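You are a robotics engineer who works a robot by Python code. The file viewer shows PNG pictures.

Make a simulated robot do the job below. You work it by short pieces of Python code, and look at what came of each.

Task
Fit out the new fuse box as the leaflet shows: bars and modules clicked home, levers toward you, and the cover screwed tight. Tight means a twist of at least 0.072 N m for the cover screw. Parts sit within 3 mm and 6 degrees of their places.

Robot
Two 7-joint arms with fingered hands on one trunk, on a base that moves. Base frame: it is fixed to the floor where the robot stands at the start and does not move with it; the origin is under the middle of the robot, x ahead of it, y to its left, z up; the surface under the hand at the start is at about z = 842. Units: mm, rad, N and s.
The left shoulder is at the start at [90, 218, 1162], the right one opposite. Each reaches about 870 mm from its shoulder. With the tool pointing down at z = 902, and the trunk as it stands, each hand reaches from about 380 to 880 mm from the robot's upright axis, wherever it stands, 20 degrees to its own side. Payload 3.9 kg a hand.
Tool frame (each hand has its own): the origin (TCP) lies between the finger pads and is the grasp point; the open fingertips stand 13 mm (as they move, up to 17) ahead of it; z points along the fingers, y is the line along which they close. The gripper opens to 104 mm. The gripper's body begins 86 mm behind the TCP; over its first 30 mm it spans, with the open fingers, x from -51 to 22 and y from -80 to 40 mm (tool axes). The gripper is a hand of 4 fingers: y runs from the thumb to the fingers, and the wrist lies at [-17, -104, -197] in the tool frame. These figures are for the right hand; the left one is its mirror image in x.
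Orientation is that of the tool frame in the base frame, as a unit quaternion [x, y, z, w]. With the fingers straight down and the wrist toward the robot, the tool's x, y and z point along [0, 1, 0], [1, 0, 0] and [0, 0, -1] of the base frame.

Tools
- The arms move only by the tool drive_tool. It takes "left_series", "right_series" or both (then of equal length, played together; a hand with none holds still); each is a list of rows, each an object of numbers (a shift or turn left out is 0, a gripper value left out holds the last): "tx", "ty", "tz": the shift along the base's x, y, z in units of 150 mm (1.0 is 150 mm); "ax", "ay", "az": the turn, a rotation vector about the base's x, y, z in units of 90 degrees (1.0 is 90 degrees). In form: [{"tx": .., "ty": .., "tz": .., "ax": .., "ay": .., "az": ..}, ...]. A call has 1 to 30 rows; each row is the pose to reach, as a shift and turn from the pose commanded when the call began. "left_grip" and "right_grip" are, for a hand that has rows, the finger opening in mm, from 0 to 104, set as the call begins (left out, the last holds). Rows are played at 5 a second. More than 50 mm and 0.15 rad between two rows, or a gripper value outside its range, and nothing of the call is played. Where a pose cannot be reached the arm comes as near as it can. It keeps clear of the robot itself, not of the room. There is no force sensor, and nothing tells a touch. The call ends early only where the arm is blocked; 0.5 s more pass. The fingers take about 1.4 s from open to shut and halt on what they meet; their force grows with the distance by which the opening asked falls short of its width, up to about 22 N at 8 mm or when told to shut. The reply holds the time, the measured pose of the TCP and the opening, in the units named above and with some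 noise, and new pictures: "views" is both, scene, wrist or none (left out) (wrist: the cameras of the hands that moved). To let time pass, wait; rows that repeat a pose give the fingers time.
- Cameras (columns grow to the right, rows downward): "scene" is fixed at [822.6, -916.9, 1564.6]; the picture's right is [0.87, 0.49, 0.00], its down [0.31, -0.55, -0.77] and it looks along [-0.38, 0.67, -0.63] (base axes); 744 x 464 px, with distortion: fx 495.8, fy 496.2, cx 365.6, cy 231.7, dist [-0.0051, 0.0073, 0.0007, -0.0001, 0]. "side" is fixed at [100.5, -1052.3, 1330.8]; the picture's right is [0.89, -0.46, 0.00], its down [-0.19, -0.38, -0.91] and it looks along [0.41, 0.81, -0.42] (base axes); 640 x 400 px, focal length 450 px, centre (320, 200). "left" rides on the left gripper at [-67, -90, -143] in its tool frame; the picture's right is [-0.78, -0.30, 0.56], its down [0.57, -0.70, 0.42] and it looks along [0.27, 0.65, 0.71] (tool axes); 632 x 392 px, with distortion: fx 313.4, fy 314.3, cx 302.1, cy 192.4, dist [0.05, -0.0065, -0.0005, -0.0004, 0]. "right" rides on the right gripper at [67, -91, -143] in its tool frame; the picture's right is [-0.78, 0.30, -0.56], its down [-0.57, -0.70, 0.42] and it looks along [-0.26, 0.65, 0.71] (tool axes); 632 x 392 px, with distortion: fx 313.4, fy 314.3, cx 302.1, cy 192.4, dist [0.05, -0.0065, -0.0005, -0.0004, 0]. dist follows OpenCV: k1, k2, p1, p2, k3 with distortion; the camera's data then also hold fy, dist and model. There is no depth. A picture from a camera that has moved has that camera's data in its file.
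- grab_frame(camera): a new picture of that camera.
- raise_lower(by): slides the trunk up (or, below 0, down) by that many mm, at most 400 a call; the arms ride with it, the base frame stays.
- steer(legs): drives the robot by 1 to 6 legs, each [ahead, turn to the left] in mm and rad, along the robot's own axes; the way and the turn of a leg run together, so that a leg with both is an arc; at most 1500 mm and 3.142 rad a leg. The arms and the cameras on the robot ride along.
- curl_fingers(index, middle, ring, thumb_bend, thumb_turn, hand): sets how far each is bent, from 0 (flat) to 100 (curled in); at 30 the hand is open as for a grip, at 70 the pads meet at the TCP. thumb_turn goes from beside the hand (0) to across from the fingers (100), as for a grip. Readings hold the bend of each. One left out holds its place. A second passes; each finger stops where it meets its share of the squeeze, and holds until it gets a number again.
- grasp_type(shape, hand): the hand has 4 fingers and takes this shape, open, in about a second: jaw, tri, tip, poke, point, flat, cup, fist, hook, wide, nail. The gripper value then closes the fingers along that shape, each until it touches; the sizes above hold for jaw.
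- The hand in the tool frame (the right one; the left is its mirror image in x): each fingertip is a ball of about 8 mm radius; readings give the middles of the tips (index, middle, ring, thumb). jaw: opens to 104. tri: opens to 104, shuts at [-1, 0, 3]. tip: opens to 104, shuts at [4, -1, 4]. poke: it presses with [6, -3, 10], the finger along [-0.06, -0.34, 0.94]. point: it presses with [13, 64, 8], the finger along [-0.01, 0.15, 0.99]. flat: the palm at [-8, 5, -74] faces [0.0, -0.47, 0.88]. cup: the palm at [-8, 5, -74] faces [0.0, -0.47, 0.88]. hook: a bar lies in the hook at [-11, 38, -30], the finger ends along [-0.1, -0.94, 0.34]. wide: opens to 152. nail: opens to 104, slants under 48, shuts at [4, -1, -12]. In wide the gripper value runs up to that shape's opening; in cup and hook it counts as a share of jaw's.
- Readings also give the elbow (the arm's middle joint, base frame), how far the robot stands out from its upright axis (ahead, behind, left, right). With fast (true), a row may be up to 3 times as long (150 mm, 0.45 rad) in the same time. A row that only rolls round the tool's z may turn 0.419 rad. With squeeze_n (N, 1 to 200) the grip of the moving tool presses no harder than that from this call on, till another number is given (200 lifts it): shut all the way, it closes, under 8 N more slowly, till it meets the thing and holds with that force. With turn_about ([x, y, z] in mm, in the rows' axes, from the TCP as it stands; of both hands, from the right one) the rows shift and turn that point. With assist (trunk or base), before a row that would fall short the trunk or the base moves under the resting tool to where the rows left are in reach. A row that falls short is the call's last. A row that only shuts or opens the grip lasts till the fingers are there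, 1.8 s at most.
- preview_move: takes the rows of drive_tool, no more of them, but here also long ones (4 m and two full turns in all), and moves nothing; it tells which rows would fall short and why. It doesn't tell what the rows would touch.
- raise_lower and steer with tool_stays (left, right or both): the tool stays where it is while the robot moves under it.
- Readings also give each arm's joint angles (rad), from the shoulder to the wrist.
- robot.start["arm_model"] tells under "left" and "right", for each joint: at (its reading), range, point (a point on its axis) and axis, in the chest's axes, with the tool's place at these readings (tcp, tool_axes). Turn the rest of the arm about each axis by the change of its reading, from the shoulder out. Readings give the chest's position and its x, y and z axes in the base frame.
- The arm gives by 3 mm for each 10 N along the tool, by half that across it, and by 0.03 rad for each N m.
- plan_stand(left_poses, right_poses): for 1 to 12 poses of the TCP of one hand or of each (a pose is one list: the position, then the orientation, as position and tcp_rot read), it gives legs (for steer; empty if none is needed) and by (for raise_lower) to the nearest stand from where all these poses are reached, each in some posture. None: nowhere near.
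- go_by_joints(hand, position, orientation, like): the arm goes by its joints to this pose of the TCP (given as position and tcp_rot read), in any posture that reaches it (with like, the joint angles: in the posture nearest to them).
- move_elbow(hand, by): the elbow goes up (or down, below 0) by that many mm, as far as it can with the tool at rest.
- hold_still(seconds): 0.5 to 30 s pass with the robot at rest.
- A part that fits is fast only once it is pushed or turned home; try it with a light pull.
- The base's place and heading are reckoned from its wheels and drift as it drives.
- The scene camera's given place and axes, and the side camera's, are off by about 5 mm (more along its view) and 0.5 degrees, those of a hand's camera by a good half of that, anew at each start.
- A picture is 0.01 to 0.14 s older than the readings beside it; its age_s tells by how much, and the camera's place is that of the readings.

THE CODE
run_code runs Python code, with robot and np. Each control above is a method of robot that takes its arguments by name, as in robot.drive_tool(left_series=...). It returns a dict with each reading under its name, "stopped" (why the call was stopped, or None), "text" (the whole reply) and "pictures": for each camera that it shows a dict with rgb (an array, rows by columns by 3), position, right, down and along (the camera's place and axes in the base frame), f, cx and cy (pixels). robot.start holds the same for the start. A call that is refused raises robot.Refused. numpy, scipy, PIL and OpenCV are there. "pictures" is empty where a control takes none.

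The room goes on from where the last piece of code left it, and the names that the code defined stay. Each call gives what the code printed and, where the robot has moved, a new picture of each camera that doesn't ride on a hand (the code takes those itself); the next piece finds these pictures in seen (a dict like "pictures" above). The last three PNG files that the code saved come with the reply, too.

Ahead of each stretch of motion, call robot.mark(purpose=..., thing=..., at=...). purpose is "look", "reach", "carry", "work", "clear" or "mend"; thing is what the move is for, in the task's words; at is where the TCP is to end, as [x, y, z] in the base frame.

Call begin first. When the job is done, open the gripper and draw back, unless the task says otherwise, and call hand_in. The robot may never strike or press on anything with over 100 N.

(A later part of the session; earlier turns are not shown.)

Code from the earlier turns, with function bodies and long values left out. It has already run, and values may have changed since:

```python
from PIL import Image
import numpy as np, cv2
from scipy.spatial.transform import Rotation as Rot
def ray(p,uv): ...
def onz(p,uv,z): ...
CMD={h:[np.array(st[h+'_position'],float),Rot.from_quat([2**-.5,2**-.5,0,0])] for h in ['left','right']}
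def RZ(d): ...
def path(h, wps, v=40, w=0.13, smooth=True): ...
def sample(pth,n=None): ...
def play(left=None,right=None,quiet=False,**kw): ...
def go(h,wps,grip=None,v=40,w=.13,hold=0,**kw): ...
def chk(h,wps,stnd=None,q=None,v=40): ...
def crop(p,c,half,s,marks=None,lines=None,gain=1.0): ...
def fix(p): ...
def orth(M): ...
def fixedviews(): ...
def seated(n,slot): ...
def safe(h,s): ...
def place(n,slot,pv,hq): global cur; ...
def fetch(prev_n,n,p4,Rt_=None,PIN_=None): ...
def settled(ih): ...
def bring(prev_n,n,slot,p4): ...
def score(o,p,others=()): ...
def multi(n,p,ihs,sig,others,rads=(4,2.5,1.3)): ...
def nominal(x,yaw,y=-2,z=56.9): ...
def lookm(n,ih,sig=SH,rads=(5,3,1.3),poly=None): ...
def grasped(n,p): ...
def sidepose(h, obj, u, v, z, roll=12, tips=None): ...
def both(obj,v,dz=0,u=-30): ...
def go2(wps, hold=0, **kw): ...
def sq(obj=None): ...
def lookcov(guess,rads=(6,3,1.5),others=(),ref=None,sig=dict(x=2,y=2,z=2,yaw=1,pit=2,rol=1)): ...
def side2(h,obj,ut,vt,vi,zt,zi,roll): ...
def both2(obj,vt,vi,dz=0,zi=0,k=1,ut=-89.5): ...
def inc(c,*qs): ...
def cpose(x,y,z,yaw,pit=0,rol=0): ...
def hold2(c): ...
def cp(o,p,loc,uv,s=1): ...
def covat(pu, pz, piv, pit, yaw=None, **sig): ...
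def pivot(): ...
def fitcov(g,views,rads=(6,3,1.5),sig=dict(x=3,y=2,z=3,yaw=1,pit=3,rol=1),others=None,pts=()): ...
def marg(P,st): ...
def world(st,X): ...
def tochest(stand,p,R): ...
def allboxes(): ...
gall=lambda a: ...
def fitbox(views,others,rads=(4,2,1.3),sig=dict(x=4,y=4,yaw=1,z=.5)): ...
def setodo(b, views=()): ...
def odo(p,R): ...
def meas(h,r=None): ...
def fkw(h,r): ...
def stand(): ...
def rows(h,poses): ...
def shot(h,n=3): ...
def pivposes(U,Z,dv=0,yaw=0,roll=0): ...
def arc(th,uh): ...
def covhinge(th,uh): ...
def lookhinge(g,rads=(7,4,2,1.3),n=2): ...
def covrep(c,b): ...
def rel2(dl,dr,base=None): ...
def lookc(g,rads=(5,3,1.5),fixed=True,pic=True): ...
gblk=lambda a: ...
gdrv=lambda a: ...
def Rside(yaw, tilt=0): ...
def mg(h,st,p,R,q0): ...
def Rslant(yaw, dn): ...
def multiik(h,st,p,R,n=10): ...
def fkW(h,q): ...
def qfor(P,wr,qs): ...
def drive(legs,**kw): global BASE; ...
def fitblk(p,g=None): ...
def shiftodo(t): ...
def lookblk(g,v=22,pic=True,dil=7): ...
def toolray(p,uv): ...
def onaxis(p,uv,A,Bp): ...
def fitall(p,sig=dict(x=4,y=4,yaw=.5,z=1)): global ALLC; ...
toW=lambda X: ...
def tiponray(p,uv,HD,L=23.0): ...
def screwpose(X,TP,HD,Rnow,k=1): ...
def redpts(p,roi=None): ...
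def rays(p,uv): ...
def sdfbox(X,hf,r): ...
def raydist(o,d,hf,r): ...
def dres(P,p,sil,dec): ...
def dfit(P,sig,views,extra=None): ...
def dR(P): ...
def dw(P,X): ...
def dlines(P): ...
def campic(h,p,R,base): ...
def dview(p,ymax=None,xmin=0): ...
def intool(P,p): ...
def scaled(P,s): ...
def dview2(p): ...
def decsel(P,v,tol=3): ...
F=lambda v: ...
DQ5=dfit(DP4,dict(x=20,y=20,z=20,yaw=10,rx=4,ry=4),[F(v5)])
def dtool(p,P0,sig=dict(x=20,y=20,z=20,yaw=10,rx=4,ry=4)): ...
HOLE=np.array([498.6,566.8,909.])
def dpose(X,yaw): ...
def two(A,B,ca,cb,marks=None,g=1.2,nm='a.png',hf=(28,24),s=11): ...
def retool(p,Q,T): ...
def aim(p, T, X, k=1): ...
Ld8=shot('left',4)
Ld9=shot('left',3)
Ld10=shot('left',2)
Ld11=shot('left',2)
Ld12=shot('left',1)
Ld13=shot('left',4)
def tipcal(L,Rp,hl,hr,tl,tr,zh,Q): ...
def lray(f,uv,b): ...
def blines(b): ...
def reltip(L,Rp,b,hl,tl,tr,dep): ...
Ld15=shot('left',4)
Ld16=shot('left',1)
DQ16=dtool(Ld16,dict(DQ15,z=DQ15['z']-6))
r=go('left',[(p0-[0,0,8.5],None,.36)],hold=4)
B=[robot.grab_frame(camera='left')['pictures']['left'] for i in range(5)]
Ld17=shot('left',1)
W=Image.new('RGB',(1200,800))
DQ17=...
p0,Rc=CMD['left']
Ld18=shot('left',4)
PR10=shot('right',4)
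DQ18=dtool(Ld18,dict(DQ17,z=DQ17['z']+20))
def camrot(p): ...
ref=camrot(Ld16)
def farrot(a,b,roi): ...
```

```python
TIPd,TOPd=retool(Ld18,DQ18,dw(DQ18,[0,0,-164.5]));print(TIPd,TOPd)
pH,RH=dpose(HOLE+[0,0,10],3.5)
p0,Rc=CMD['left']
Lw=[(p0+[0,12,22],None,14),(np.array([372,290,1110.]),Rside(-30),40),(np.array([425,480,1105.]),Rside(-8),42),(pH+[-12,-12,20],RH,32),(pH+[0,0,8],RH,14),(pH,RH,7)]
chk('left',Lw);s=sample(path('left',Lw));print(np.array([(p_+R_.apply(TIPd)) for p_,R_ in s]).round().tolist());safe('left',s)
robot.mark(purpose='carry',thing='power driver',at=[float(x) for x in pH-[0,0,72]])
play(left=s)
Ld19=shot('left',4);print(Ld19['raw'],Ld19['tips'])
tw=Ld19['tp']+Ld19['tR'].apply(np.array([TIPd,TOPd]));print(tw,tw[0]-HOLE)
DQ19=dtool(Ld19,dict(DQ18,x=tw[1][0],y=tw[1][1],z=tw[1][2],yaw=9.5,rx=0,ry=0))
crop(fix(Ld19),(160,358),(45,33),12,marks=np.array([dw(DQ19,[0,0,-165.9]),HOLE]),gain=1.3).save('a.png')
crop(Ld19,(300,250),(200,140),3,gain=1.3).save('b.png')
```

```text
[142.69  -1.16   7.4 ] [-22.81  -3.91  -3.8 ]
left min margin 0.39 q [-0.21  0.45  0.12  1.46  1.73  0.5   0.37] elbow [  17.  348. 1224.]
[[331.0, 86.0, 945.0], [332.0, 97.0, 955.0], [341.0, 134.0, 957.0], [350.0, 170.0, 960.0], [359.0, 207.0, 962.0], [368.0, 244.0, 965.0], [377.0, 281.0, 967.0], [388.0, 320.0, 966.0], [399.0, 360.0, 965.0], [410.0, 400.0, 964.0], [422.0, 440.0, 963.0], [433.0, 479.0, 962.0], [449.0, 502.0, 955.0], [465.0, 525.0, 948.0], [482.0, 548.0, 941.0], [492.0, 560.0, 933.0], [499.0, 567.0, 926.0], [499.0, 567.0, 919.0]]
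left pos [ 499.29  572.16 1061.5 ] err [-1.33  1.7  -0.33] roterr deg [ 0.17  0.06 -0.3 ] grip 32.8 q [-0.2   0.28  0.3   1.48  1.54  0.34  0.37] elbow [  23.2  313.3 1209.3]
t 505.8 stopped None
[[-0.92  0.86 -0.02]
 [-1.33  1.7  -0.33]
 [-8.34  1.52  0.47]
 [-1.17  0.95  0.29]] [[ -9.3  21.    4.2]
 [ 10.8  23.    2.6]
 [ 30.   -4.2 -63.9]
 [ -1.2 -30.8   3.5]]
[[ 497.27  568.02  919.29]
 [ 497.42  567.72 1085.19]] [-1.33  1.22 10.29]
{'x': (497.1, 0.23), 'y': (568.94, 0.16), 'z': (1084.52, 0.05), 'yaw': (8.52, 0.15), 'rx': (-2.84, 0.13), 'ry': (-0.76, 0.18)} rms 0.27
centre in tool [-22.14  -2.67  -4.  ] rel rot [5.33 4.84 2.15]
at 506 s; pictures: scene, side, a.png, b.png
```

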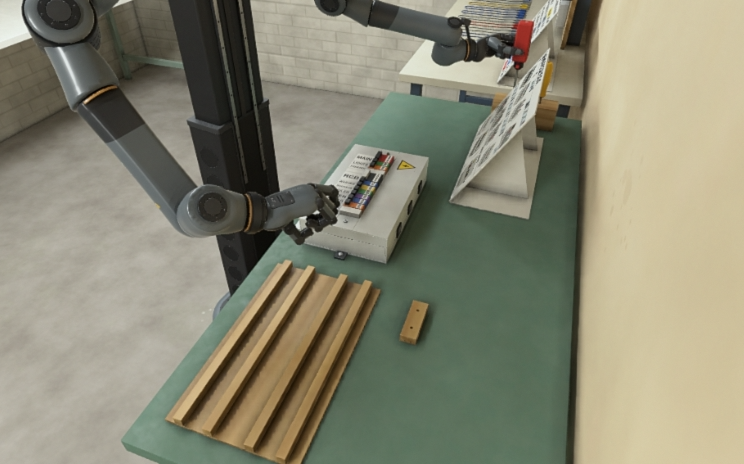

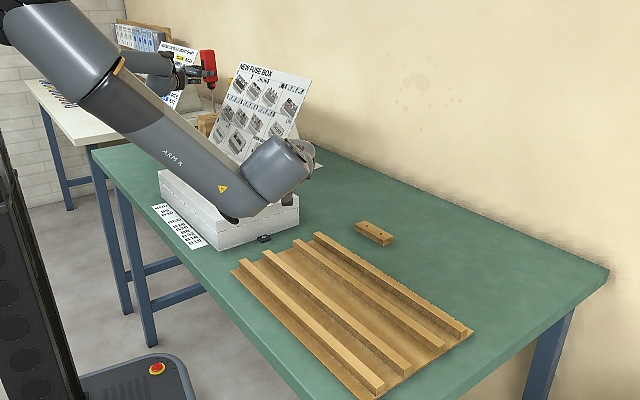

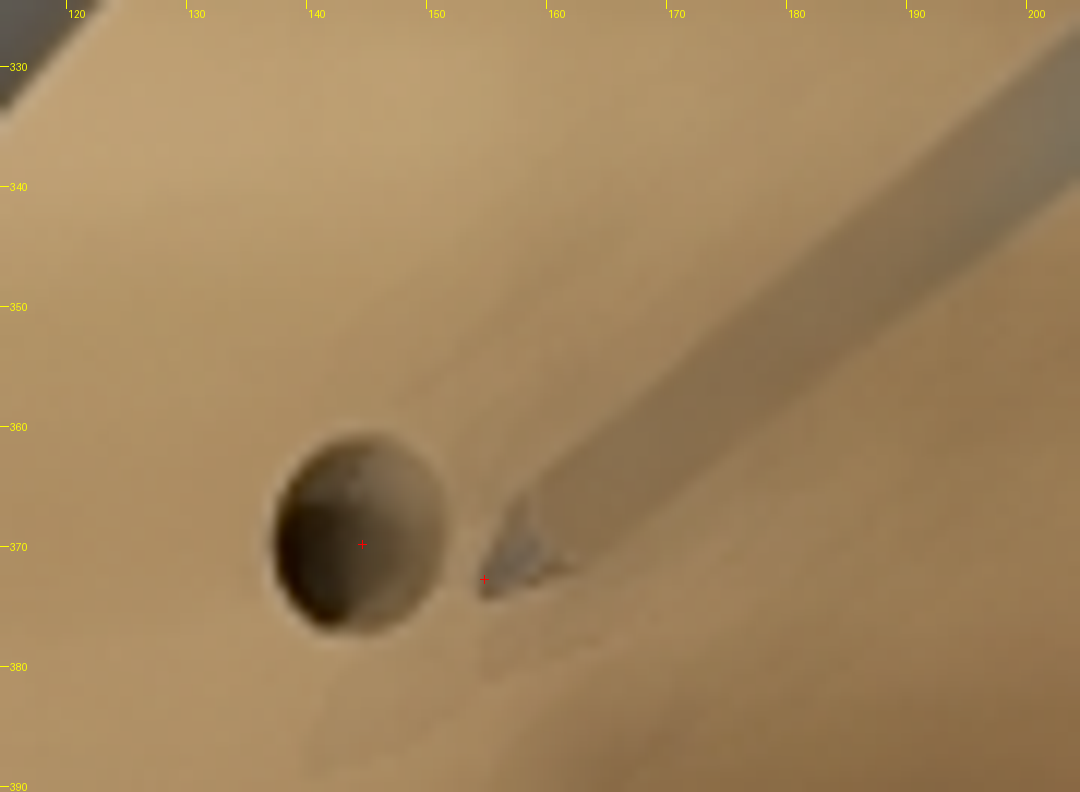

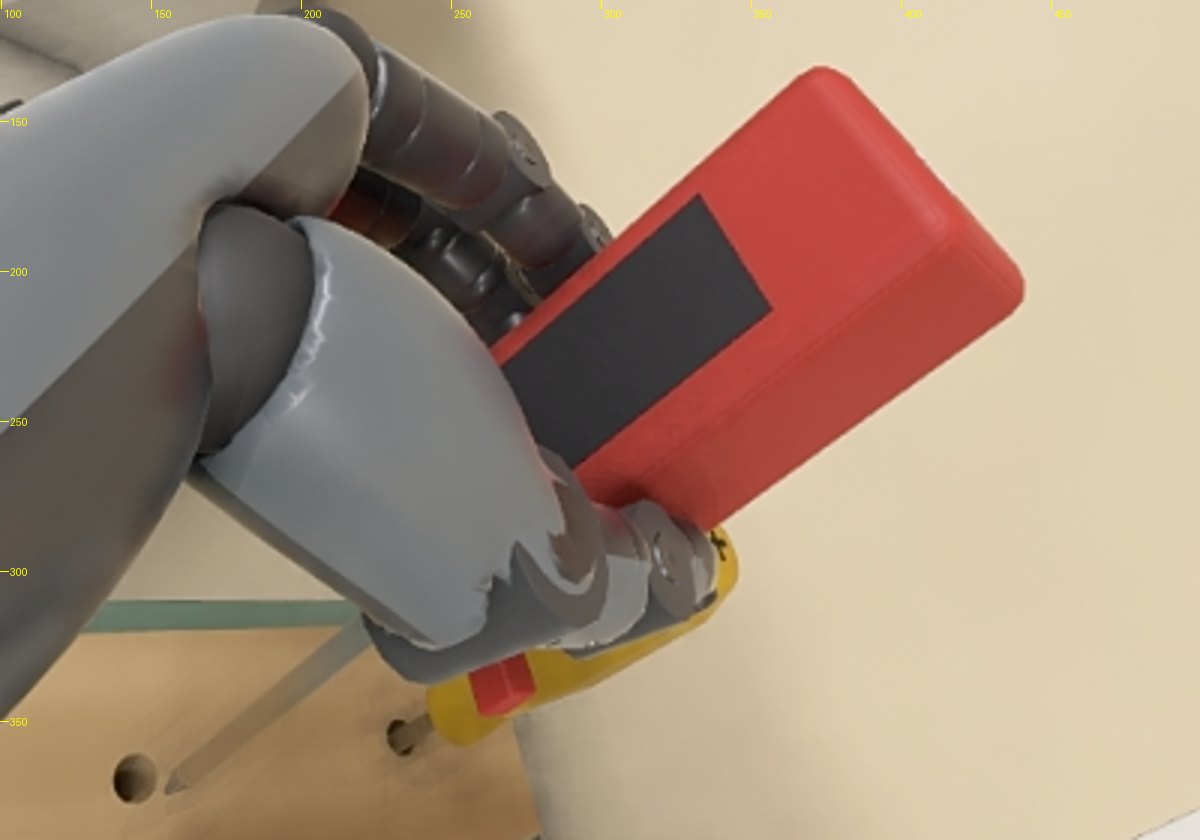

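```python
fl=fix(Ld19);o,d=ray(fl,(154.6,374));Tm=dw(DQ19,[0,0,-165.9]);T19=o+d*((Tm-o)@d-1.2);Hh=onz(fl,(144.4,369),909);print(T19,Hh,Tm)
TIPd,TOPd=retool(Ld19,DQ19,T19)
p1,R1=aim(Ld19,T19,Hh+[0,0,6]);p2=p1-[0,0,6+(909-847.5)];print(p1,p2)
robot.mark(purpose='carry',thing='power driver',at=[float(x) for x in p2])
go('left',[(p1,R1,3.5,.02),(p1-[0,0,14],R1,4.5)])
Ld20=shot('left',3);print(Ld20['raw'])
DQ20=dtool(Ld20,dict(DQ19,z=DQ19['z']-18,rx=0,ry=0));print(dw(DQ20,[0,0,-165.9])-Hh)
crop(fix(Ld20),(170,352),(45,33),12,gain=1.3).save('a.png')
```

```text
[499.92 560.05 919.54] [498.32 567.35 909.  ] [500.49 561.13 918.83]
[ 501.94  571.04 1057.64] [501.94 571.04 990.14]
left pos [ 500.89  572.35 1042.7 ] err [-1.05  1.31 -0.94] roterr deg [ 0.2  -0.05 -0.4 ] grip 32.5 q [-0.17  0.32  0.21  1.38  1.41  0.43  0.5 ] elbow [  35.6  321.2 1209.6]
t 507.2 stopped None
[[-0.2   0.66 -0.15]
 [-1.05  1.31 -0.94]
 [-7.44  0.97  1.09]
 [-0.34  0.49  0.66]]
{'x': (499.8, 0.22), 'y': (567.95, 0.17), 'z': (1066.58, 0.05), 'yaw': (8.4, 0.16), 'rx': (0.15, 0.15), 'ry': (0.2, 0.17)} rms 0.25
centre in tool [-22.14  -2.71  -3.84] rel rot [5.3  4.47 2.06]
[ 0.84  0.95 -8.32]
at 507 s; pictures: scene, side, a.png
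```

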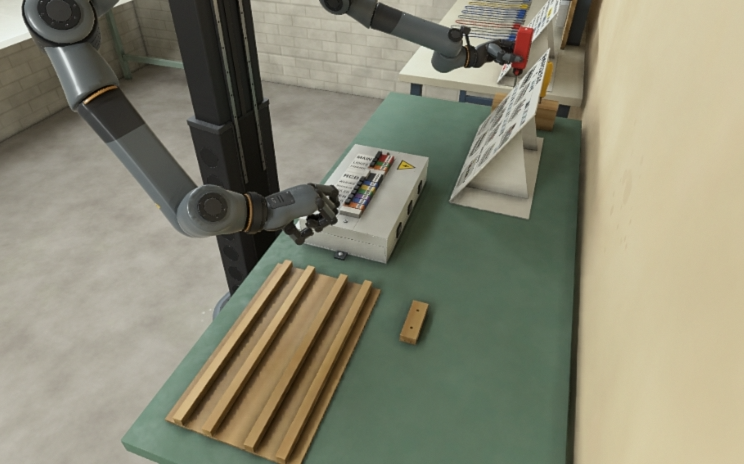

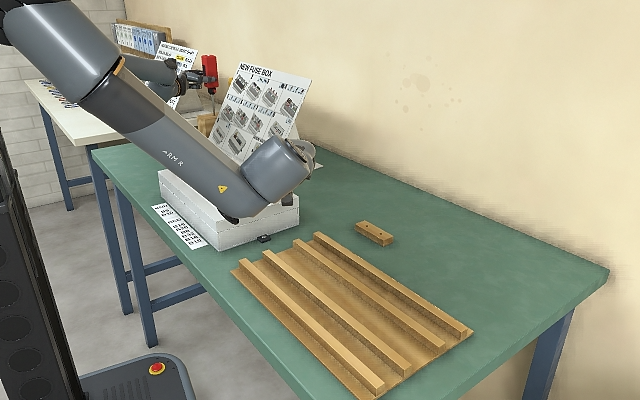

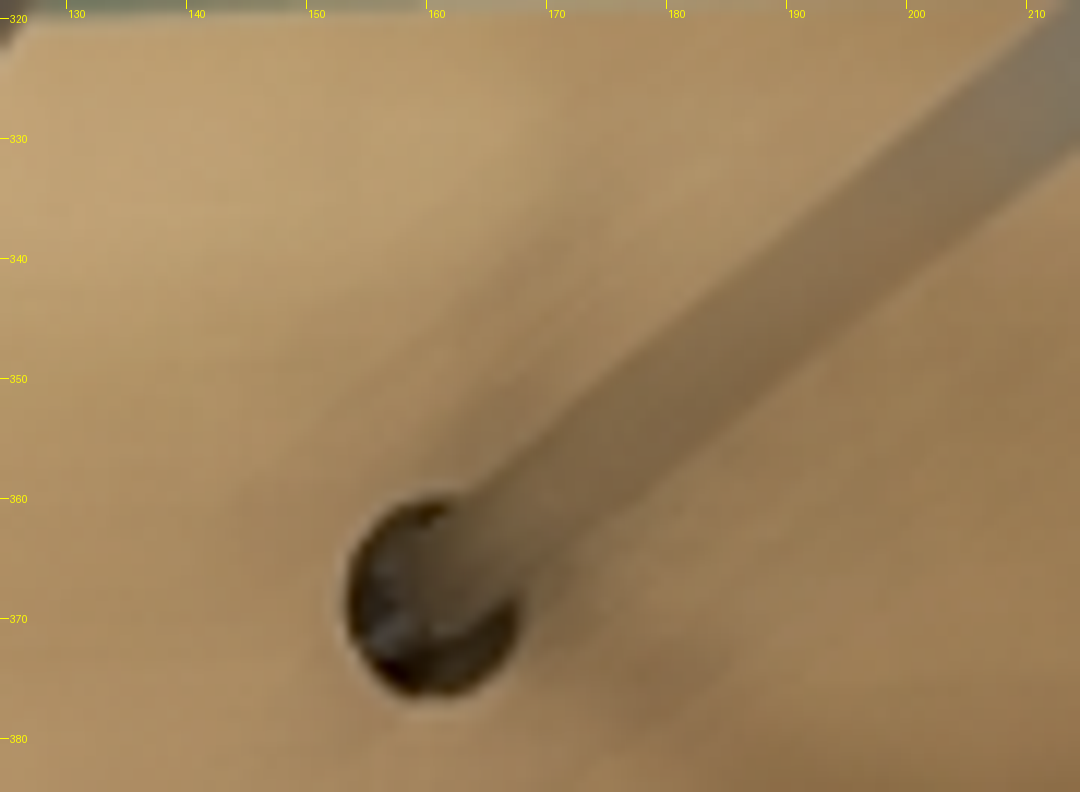

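```python
p0,Rc=CMD['left'];p2=p0+[-.4,-.5,-54.3]
go('left',[(p2+[0,0,7],None,12),(p2,None,3.5)])
Ld21=shot('left',3);print(Ld21['raw'])
DQ21=dtool(Ld21,dict(DQ20,z=DQ20['z']-54));print(dw(DQ21,[0,0,-165.9]),dw(DQ5,[0,0,-165.9]))
crop(Ld21,(300,250),(200,140),3,gain=1.3).save('b.png')
```

```text
left pos [501.28 571.15 989.1 ] err [-0.26  0.61 -0.24] roterr deg [ 0.2  -0.05 -0.4 ] grip 32.2 q [-0.05  0.39  0.03  1.05  1.25  0.62  0.82] elbow [  70.4  334.1 1216. ]
t 508.9 stopped None
[[-1.72 -0.28 -0.15]
 [-0.26  0.61 -0.24]
 [-8.16  0.88 -0.05]
 [-1.01  0.3  -0.31]]
{'x': (499.25, 0.27), 'y': (568.06, 0.26), 'z': (1011.55, 0.05), 'yaw': (8.06, 0.22), 'rx': (0.07, 0.2), 'ry': (0.21, 0.19)} rms 0.28
centre in tool [-22.4   -1.93  -3.32] rel rot [4.87 4.53 2.11]
[498.63 568.19 845.66] [496.38 565.99 845.45]
at 509 s; pictures: scene, side, b.png
```

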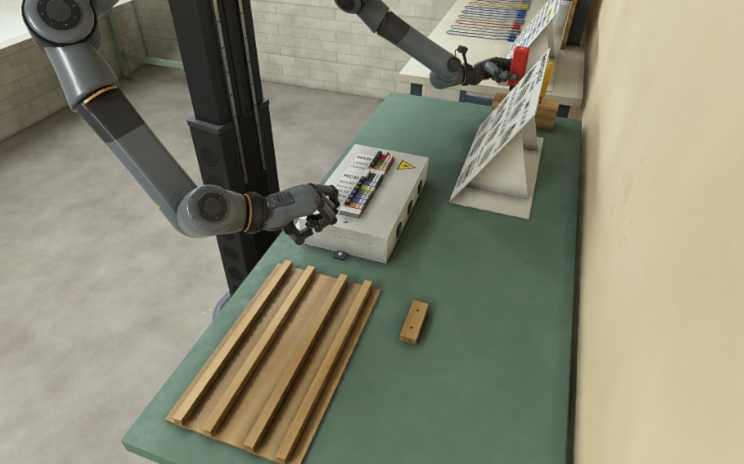

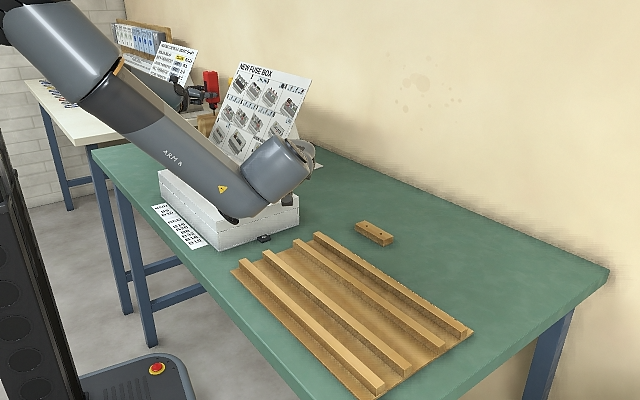

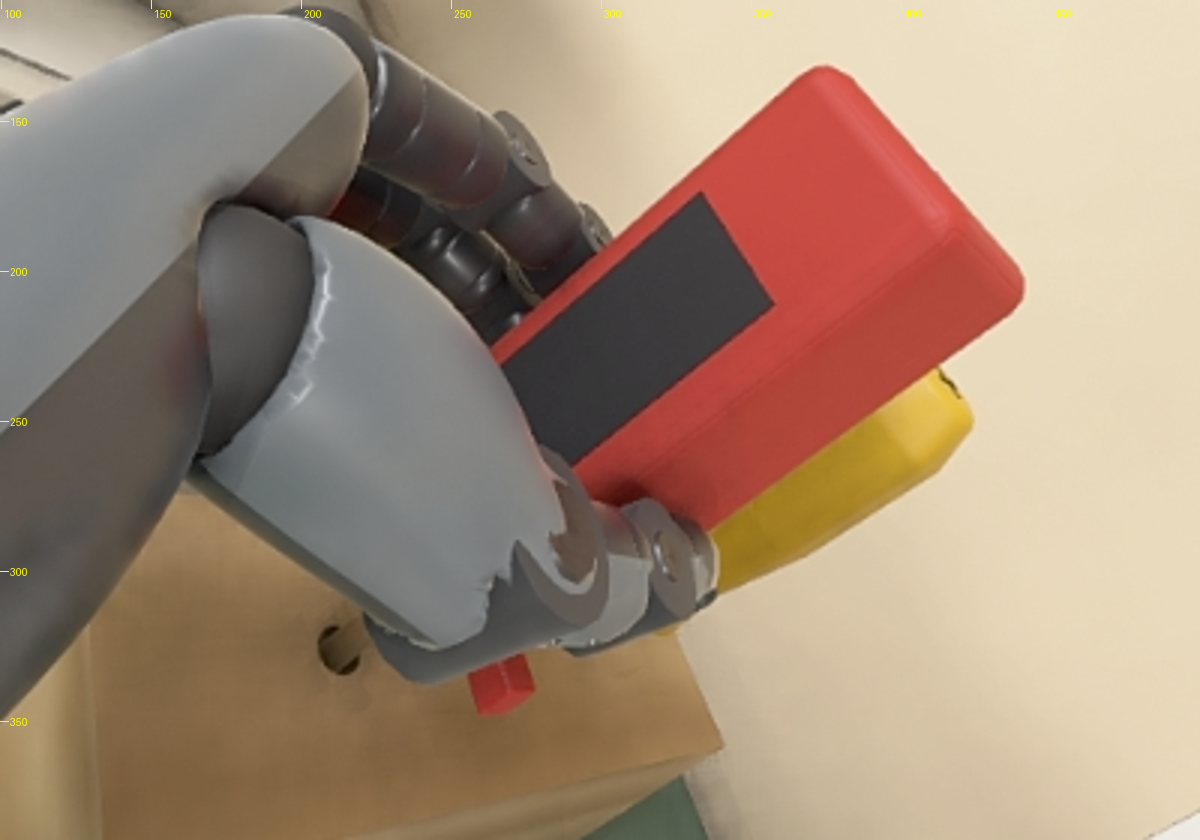

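```python
p0,Rc=CMD['left'];u=RZ(8).apply([-1,0,0]);p3=p0+u*130+[0,0,25]
robot.mark(purpose='clear',thing='power driver',at=[float(x) for x in p3])
s=[(p0,Rc)]*5+sample(path('left',[(p0+u*10,None,10),(p0+u*55+[0,0,4],None,22),(p3,None,28)]))
play(left=s,left_grip=80)
Ld22=shot('left',4);PR11=shot('right',5)
Image.fromarray(Ld22['rgb']).resize((1264,784),Image.BICUBIC).save('a.png')
crop(PR11,(130,165),(130,165),3,gain=1.1).save('b.png')
sc,sd=fixedviews();crop(sc,(365,200),(85,70),6,gain=1.1).save('c.png')
```

```text
left pos [ 371.4   553.27 1013.8 ] err [-1.41  0.83 -0.54] roterr deg [ 0.2  -0.05 -0.4 ] grip 80.0 q [-0.49  0.35  0.08  1.52  1.26  0.6   0.78] elbow [ -61.5  316.7 1233.6]
t 513.3 stopped None
at 513 s; pictures: scene, side, a.png, b.png, c.png
```

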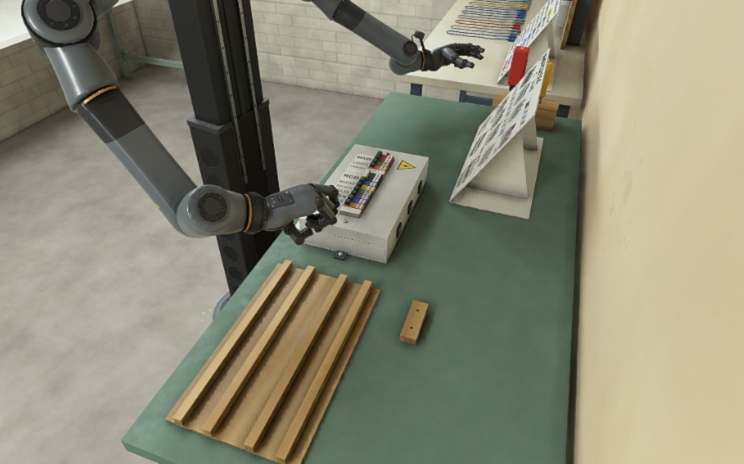

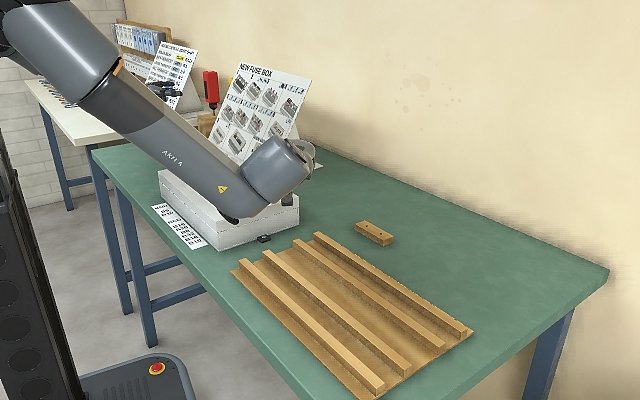

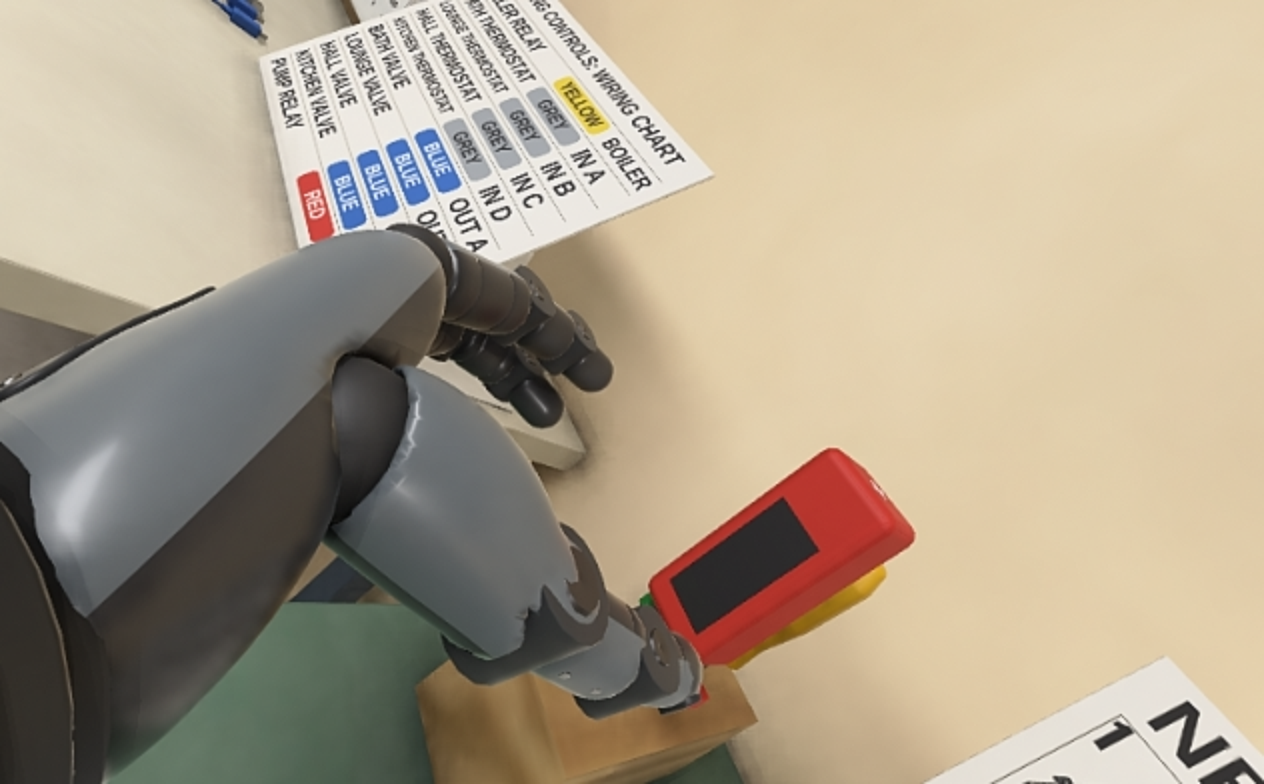

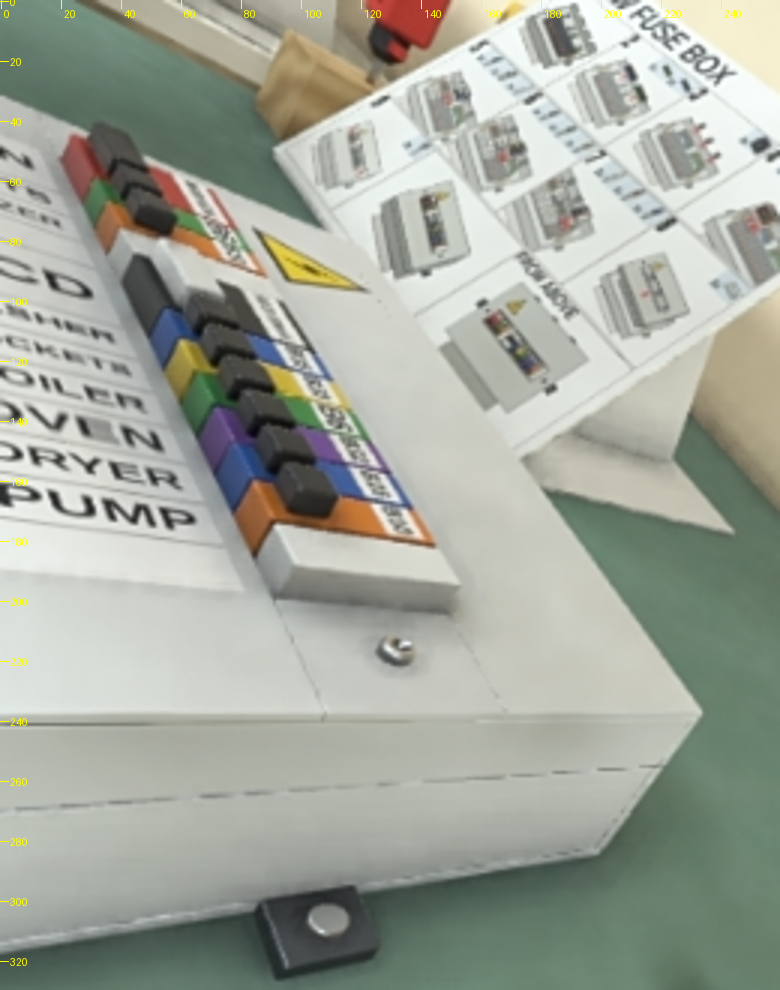

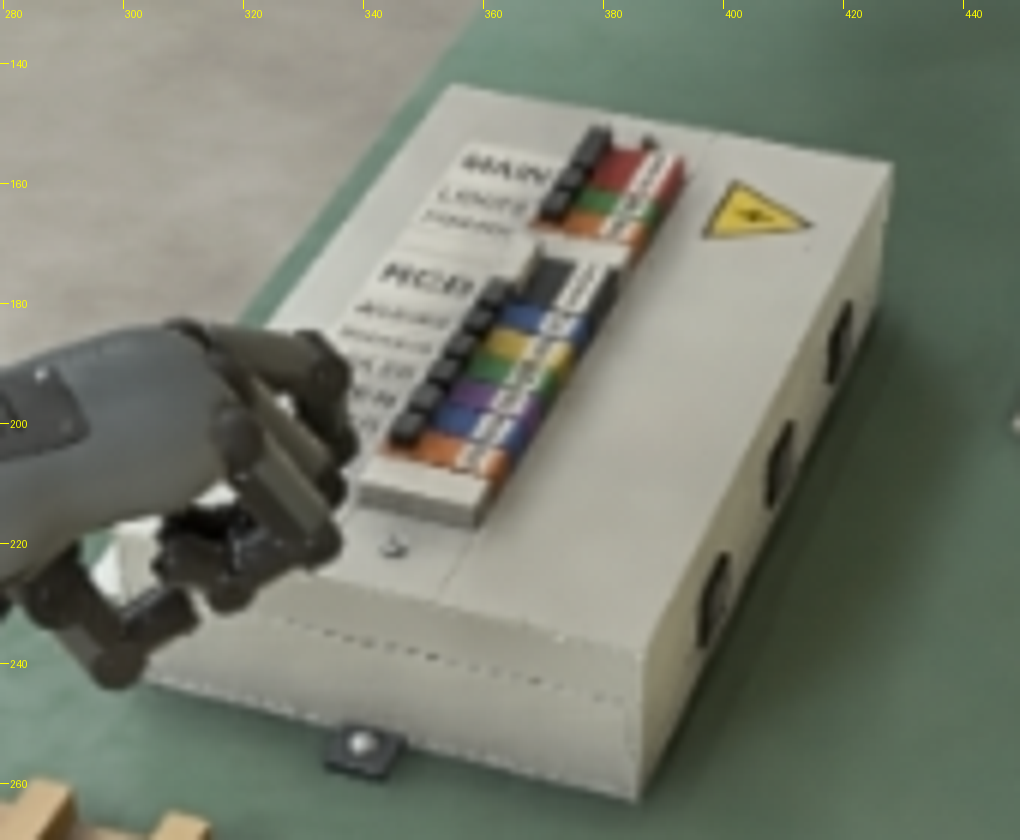

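Request:
hand_in()

```text
Handed in.
```

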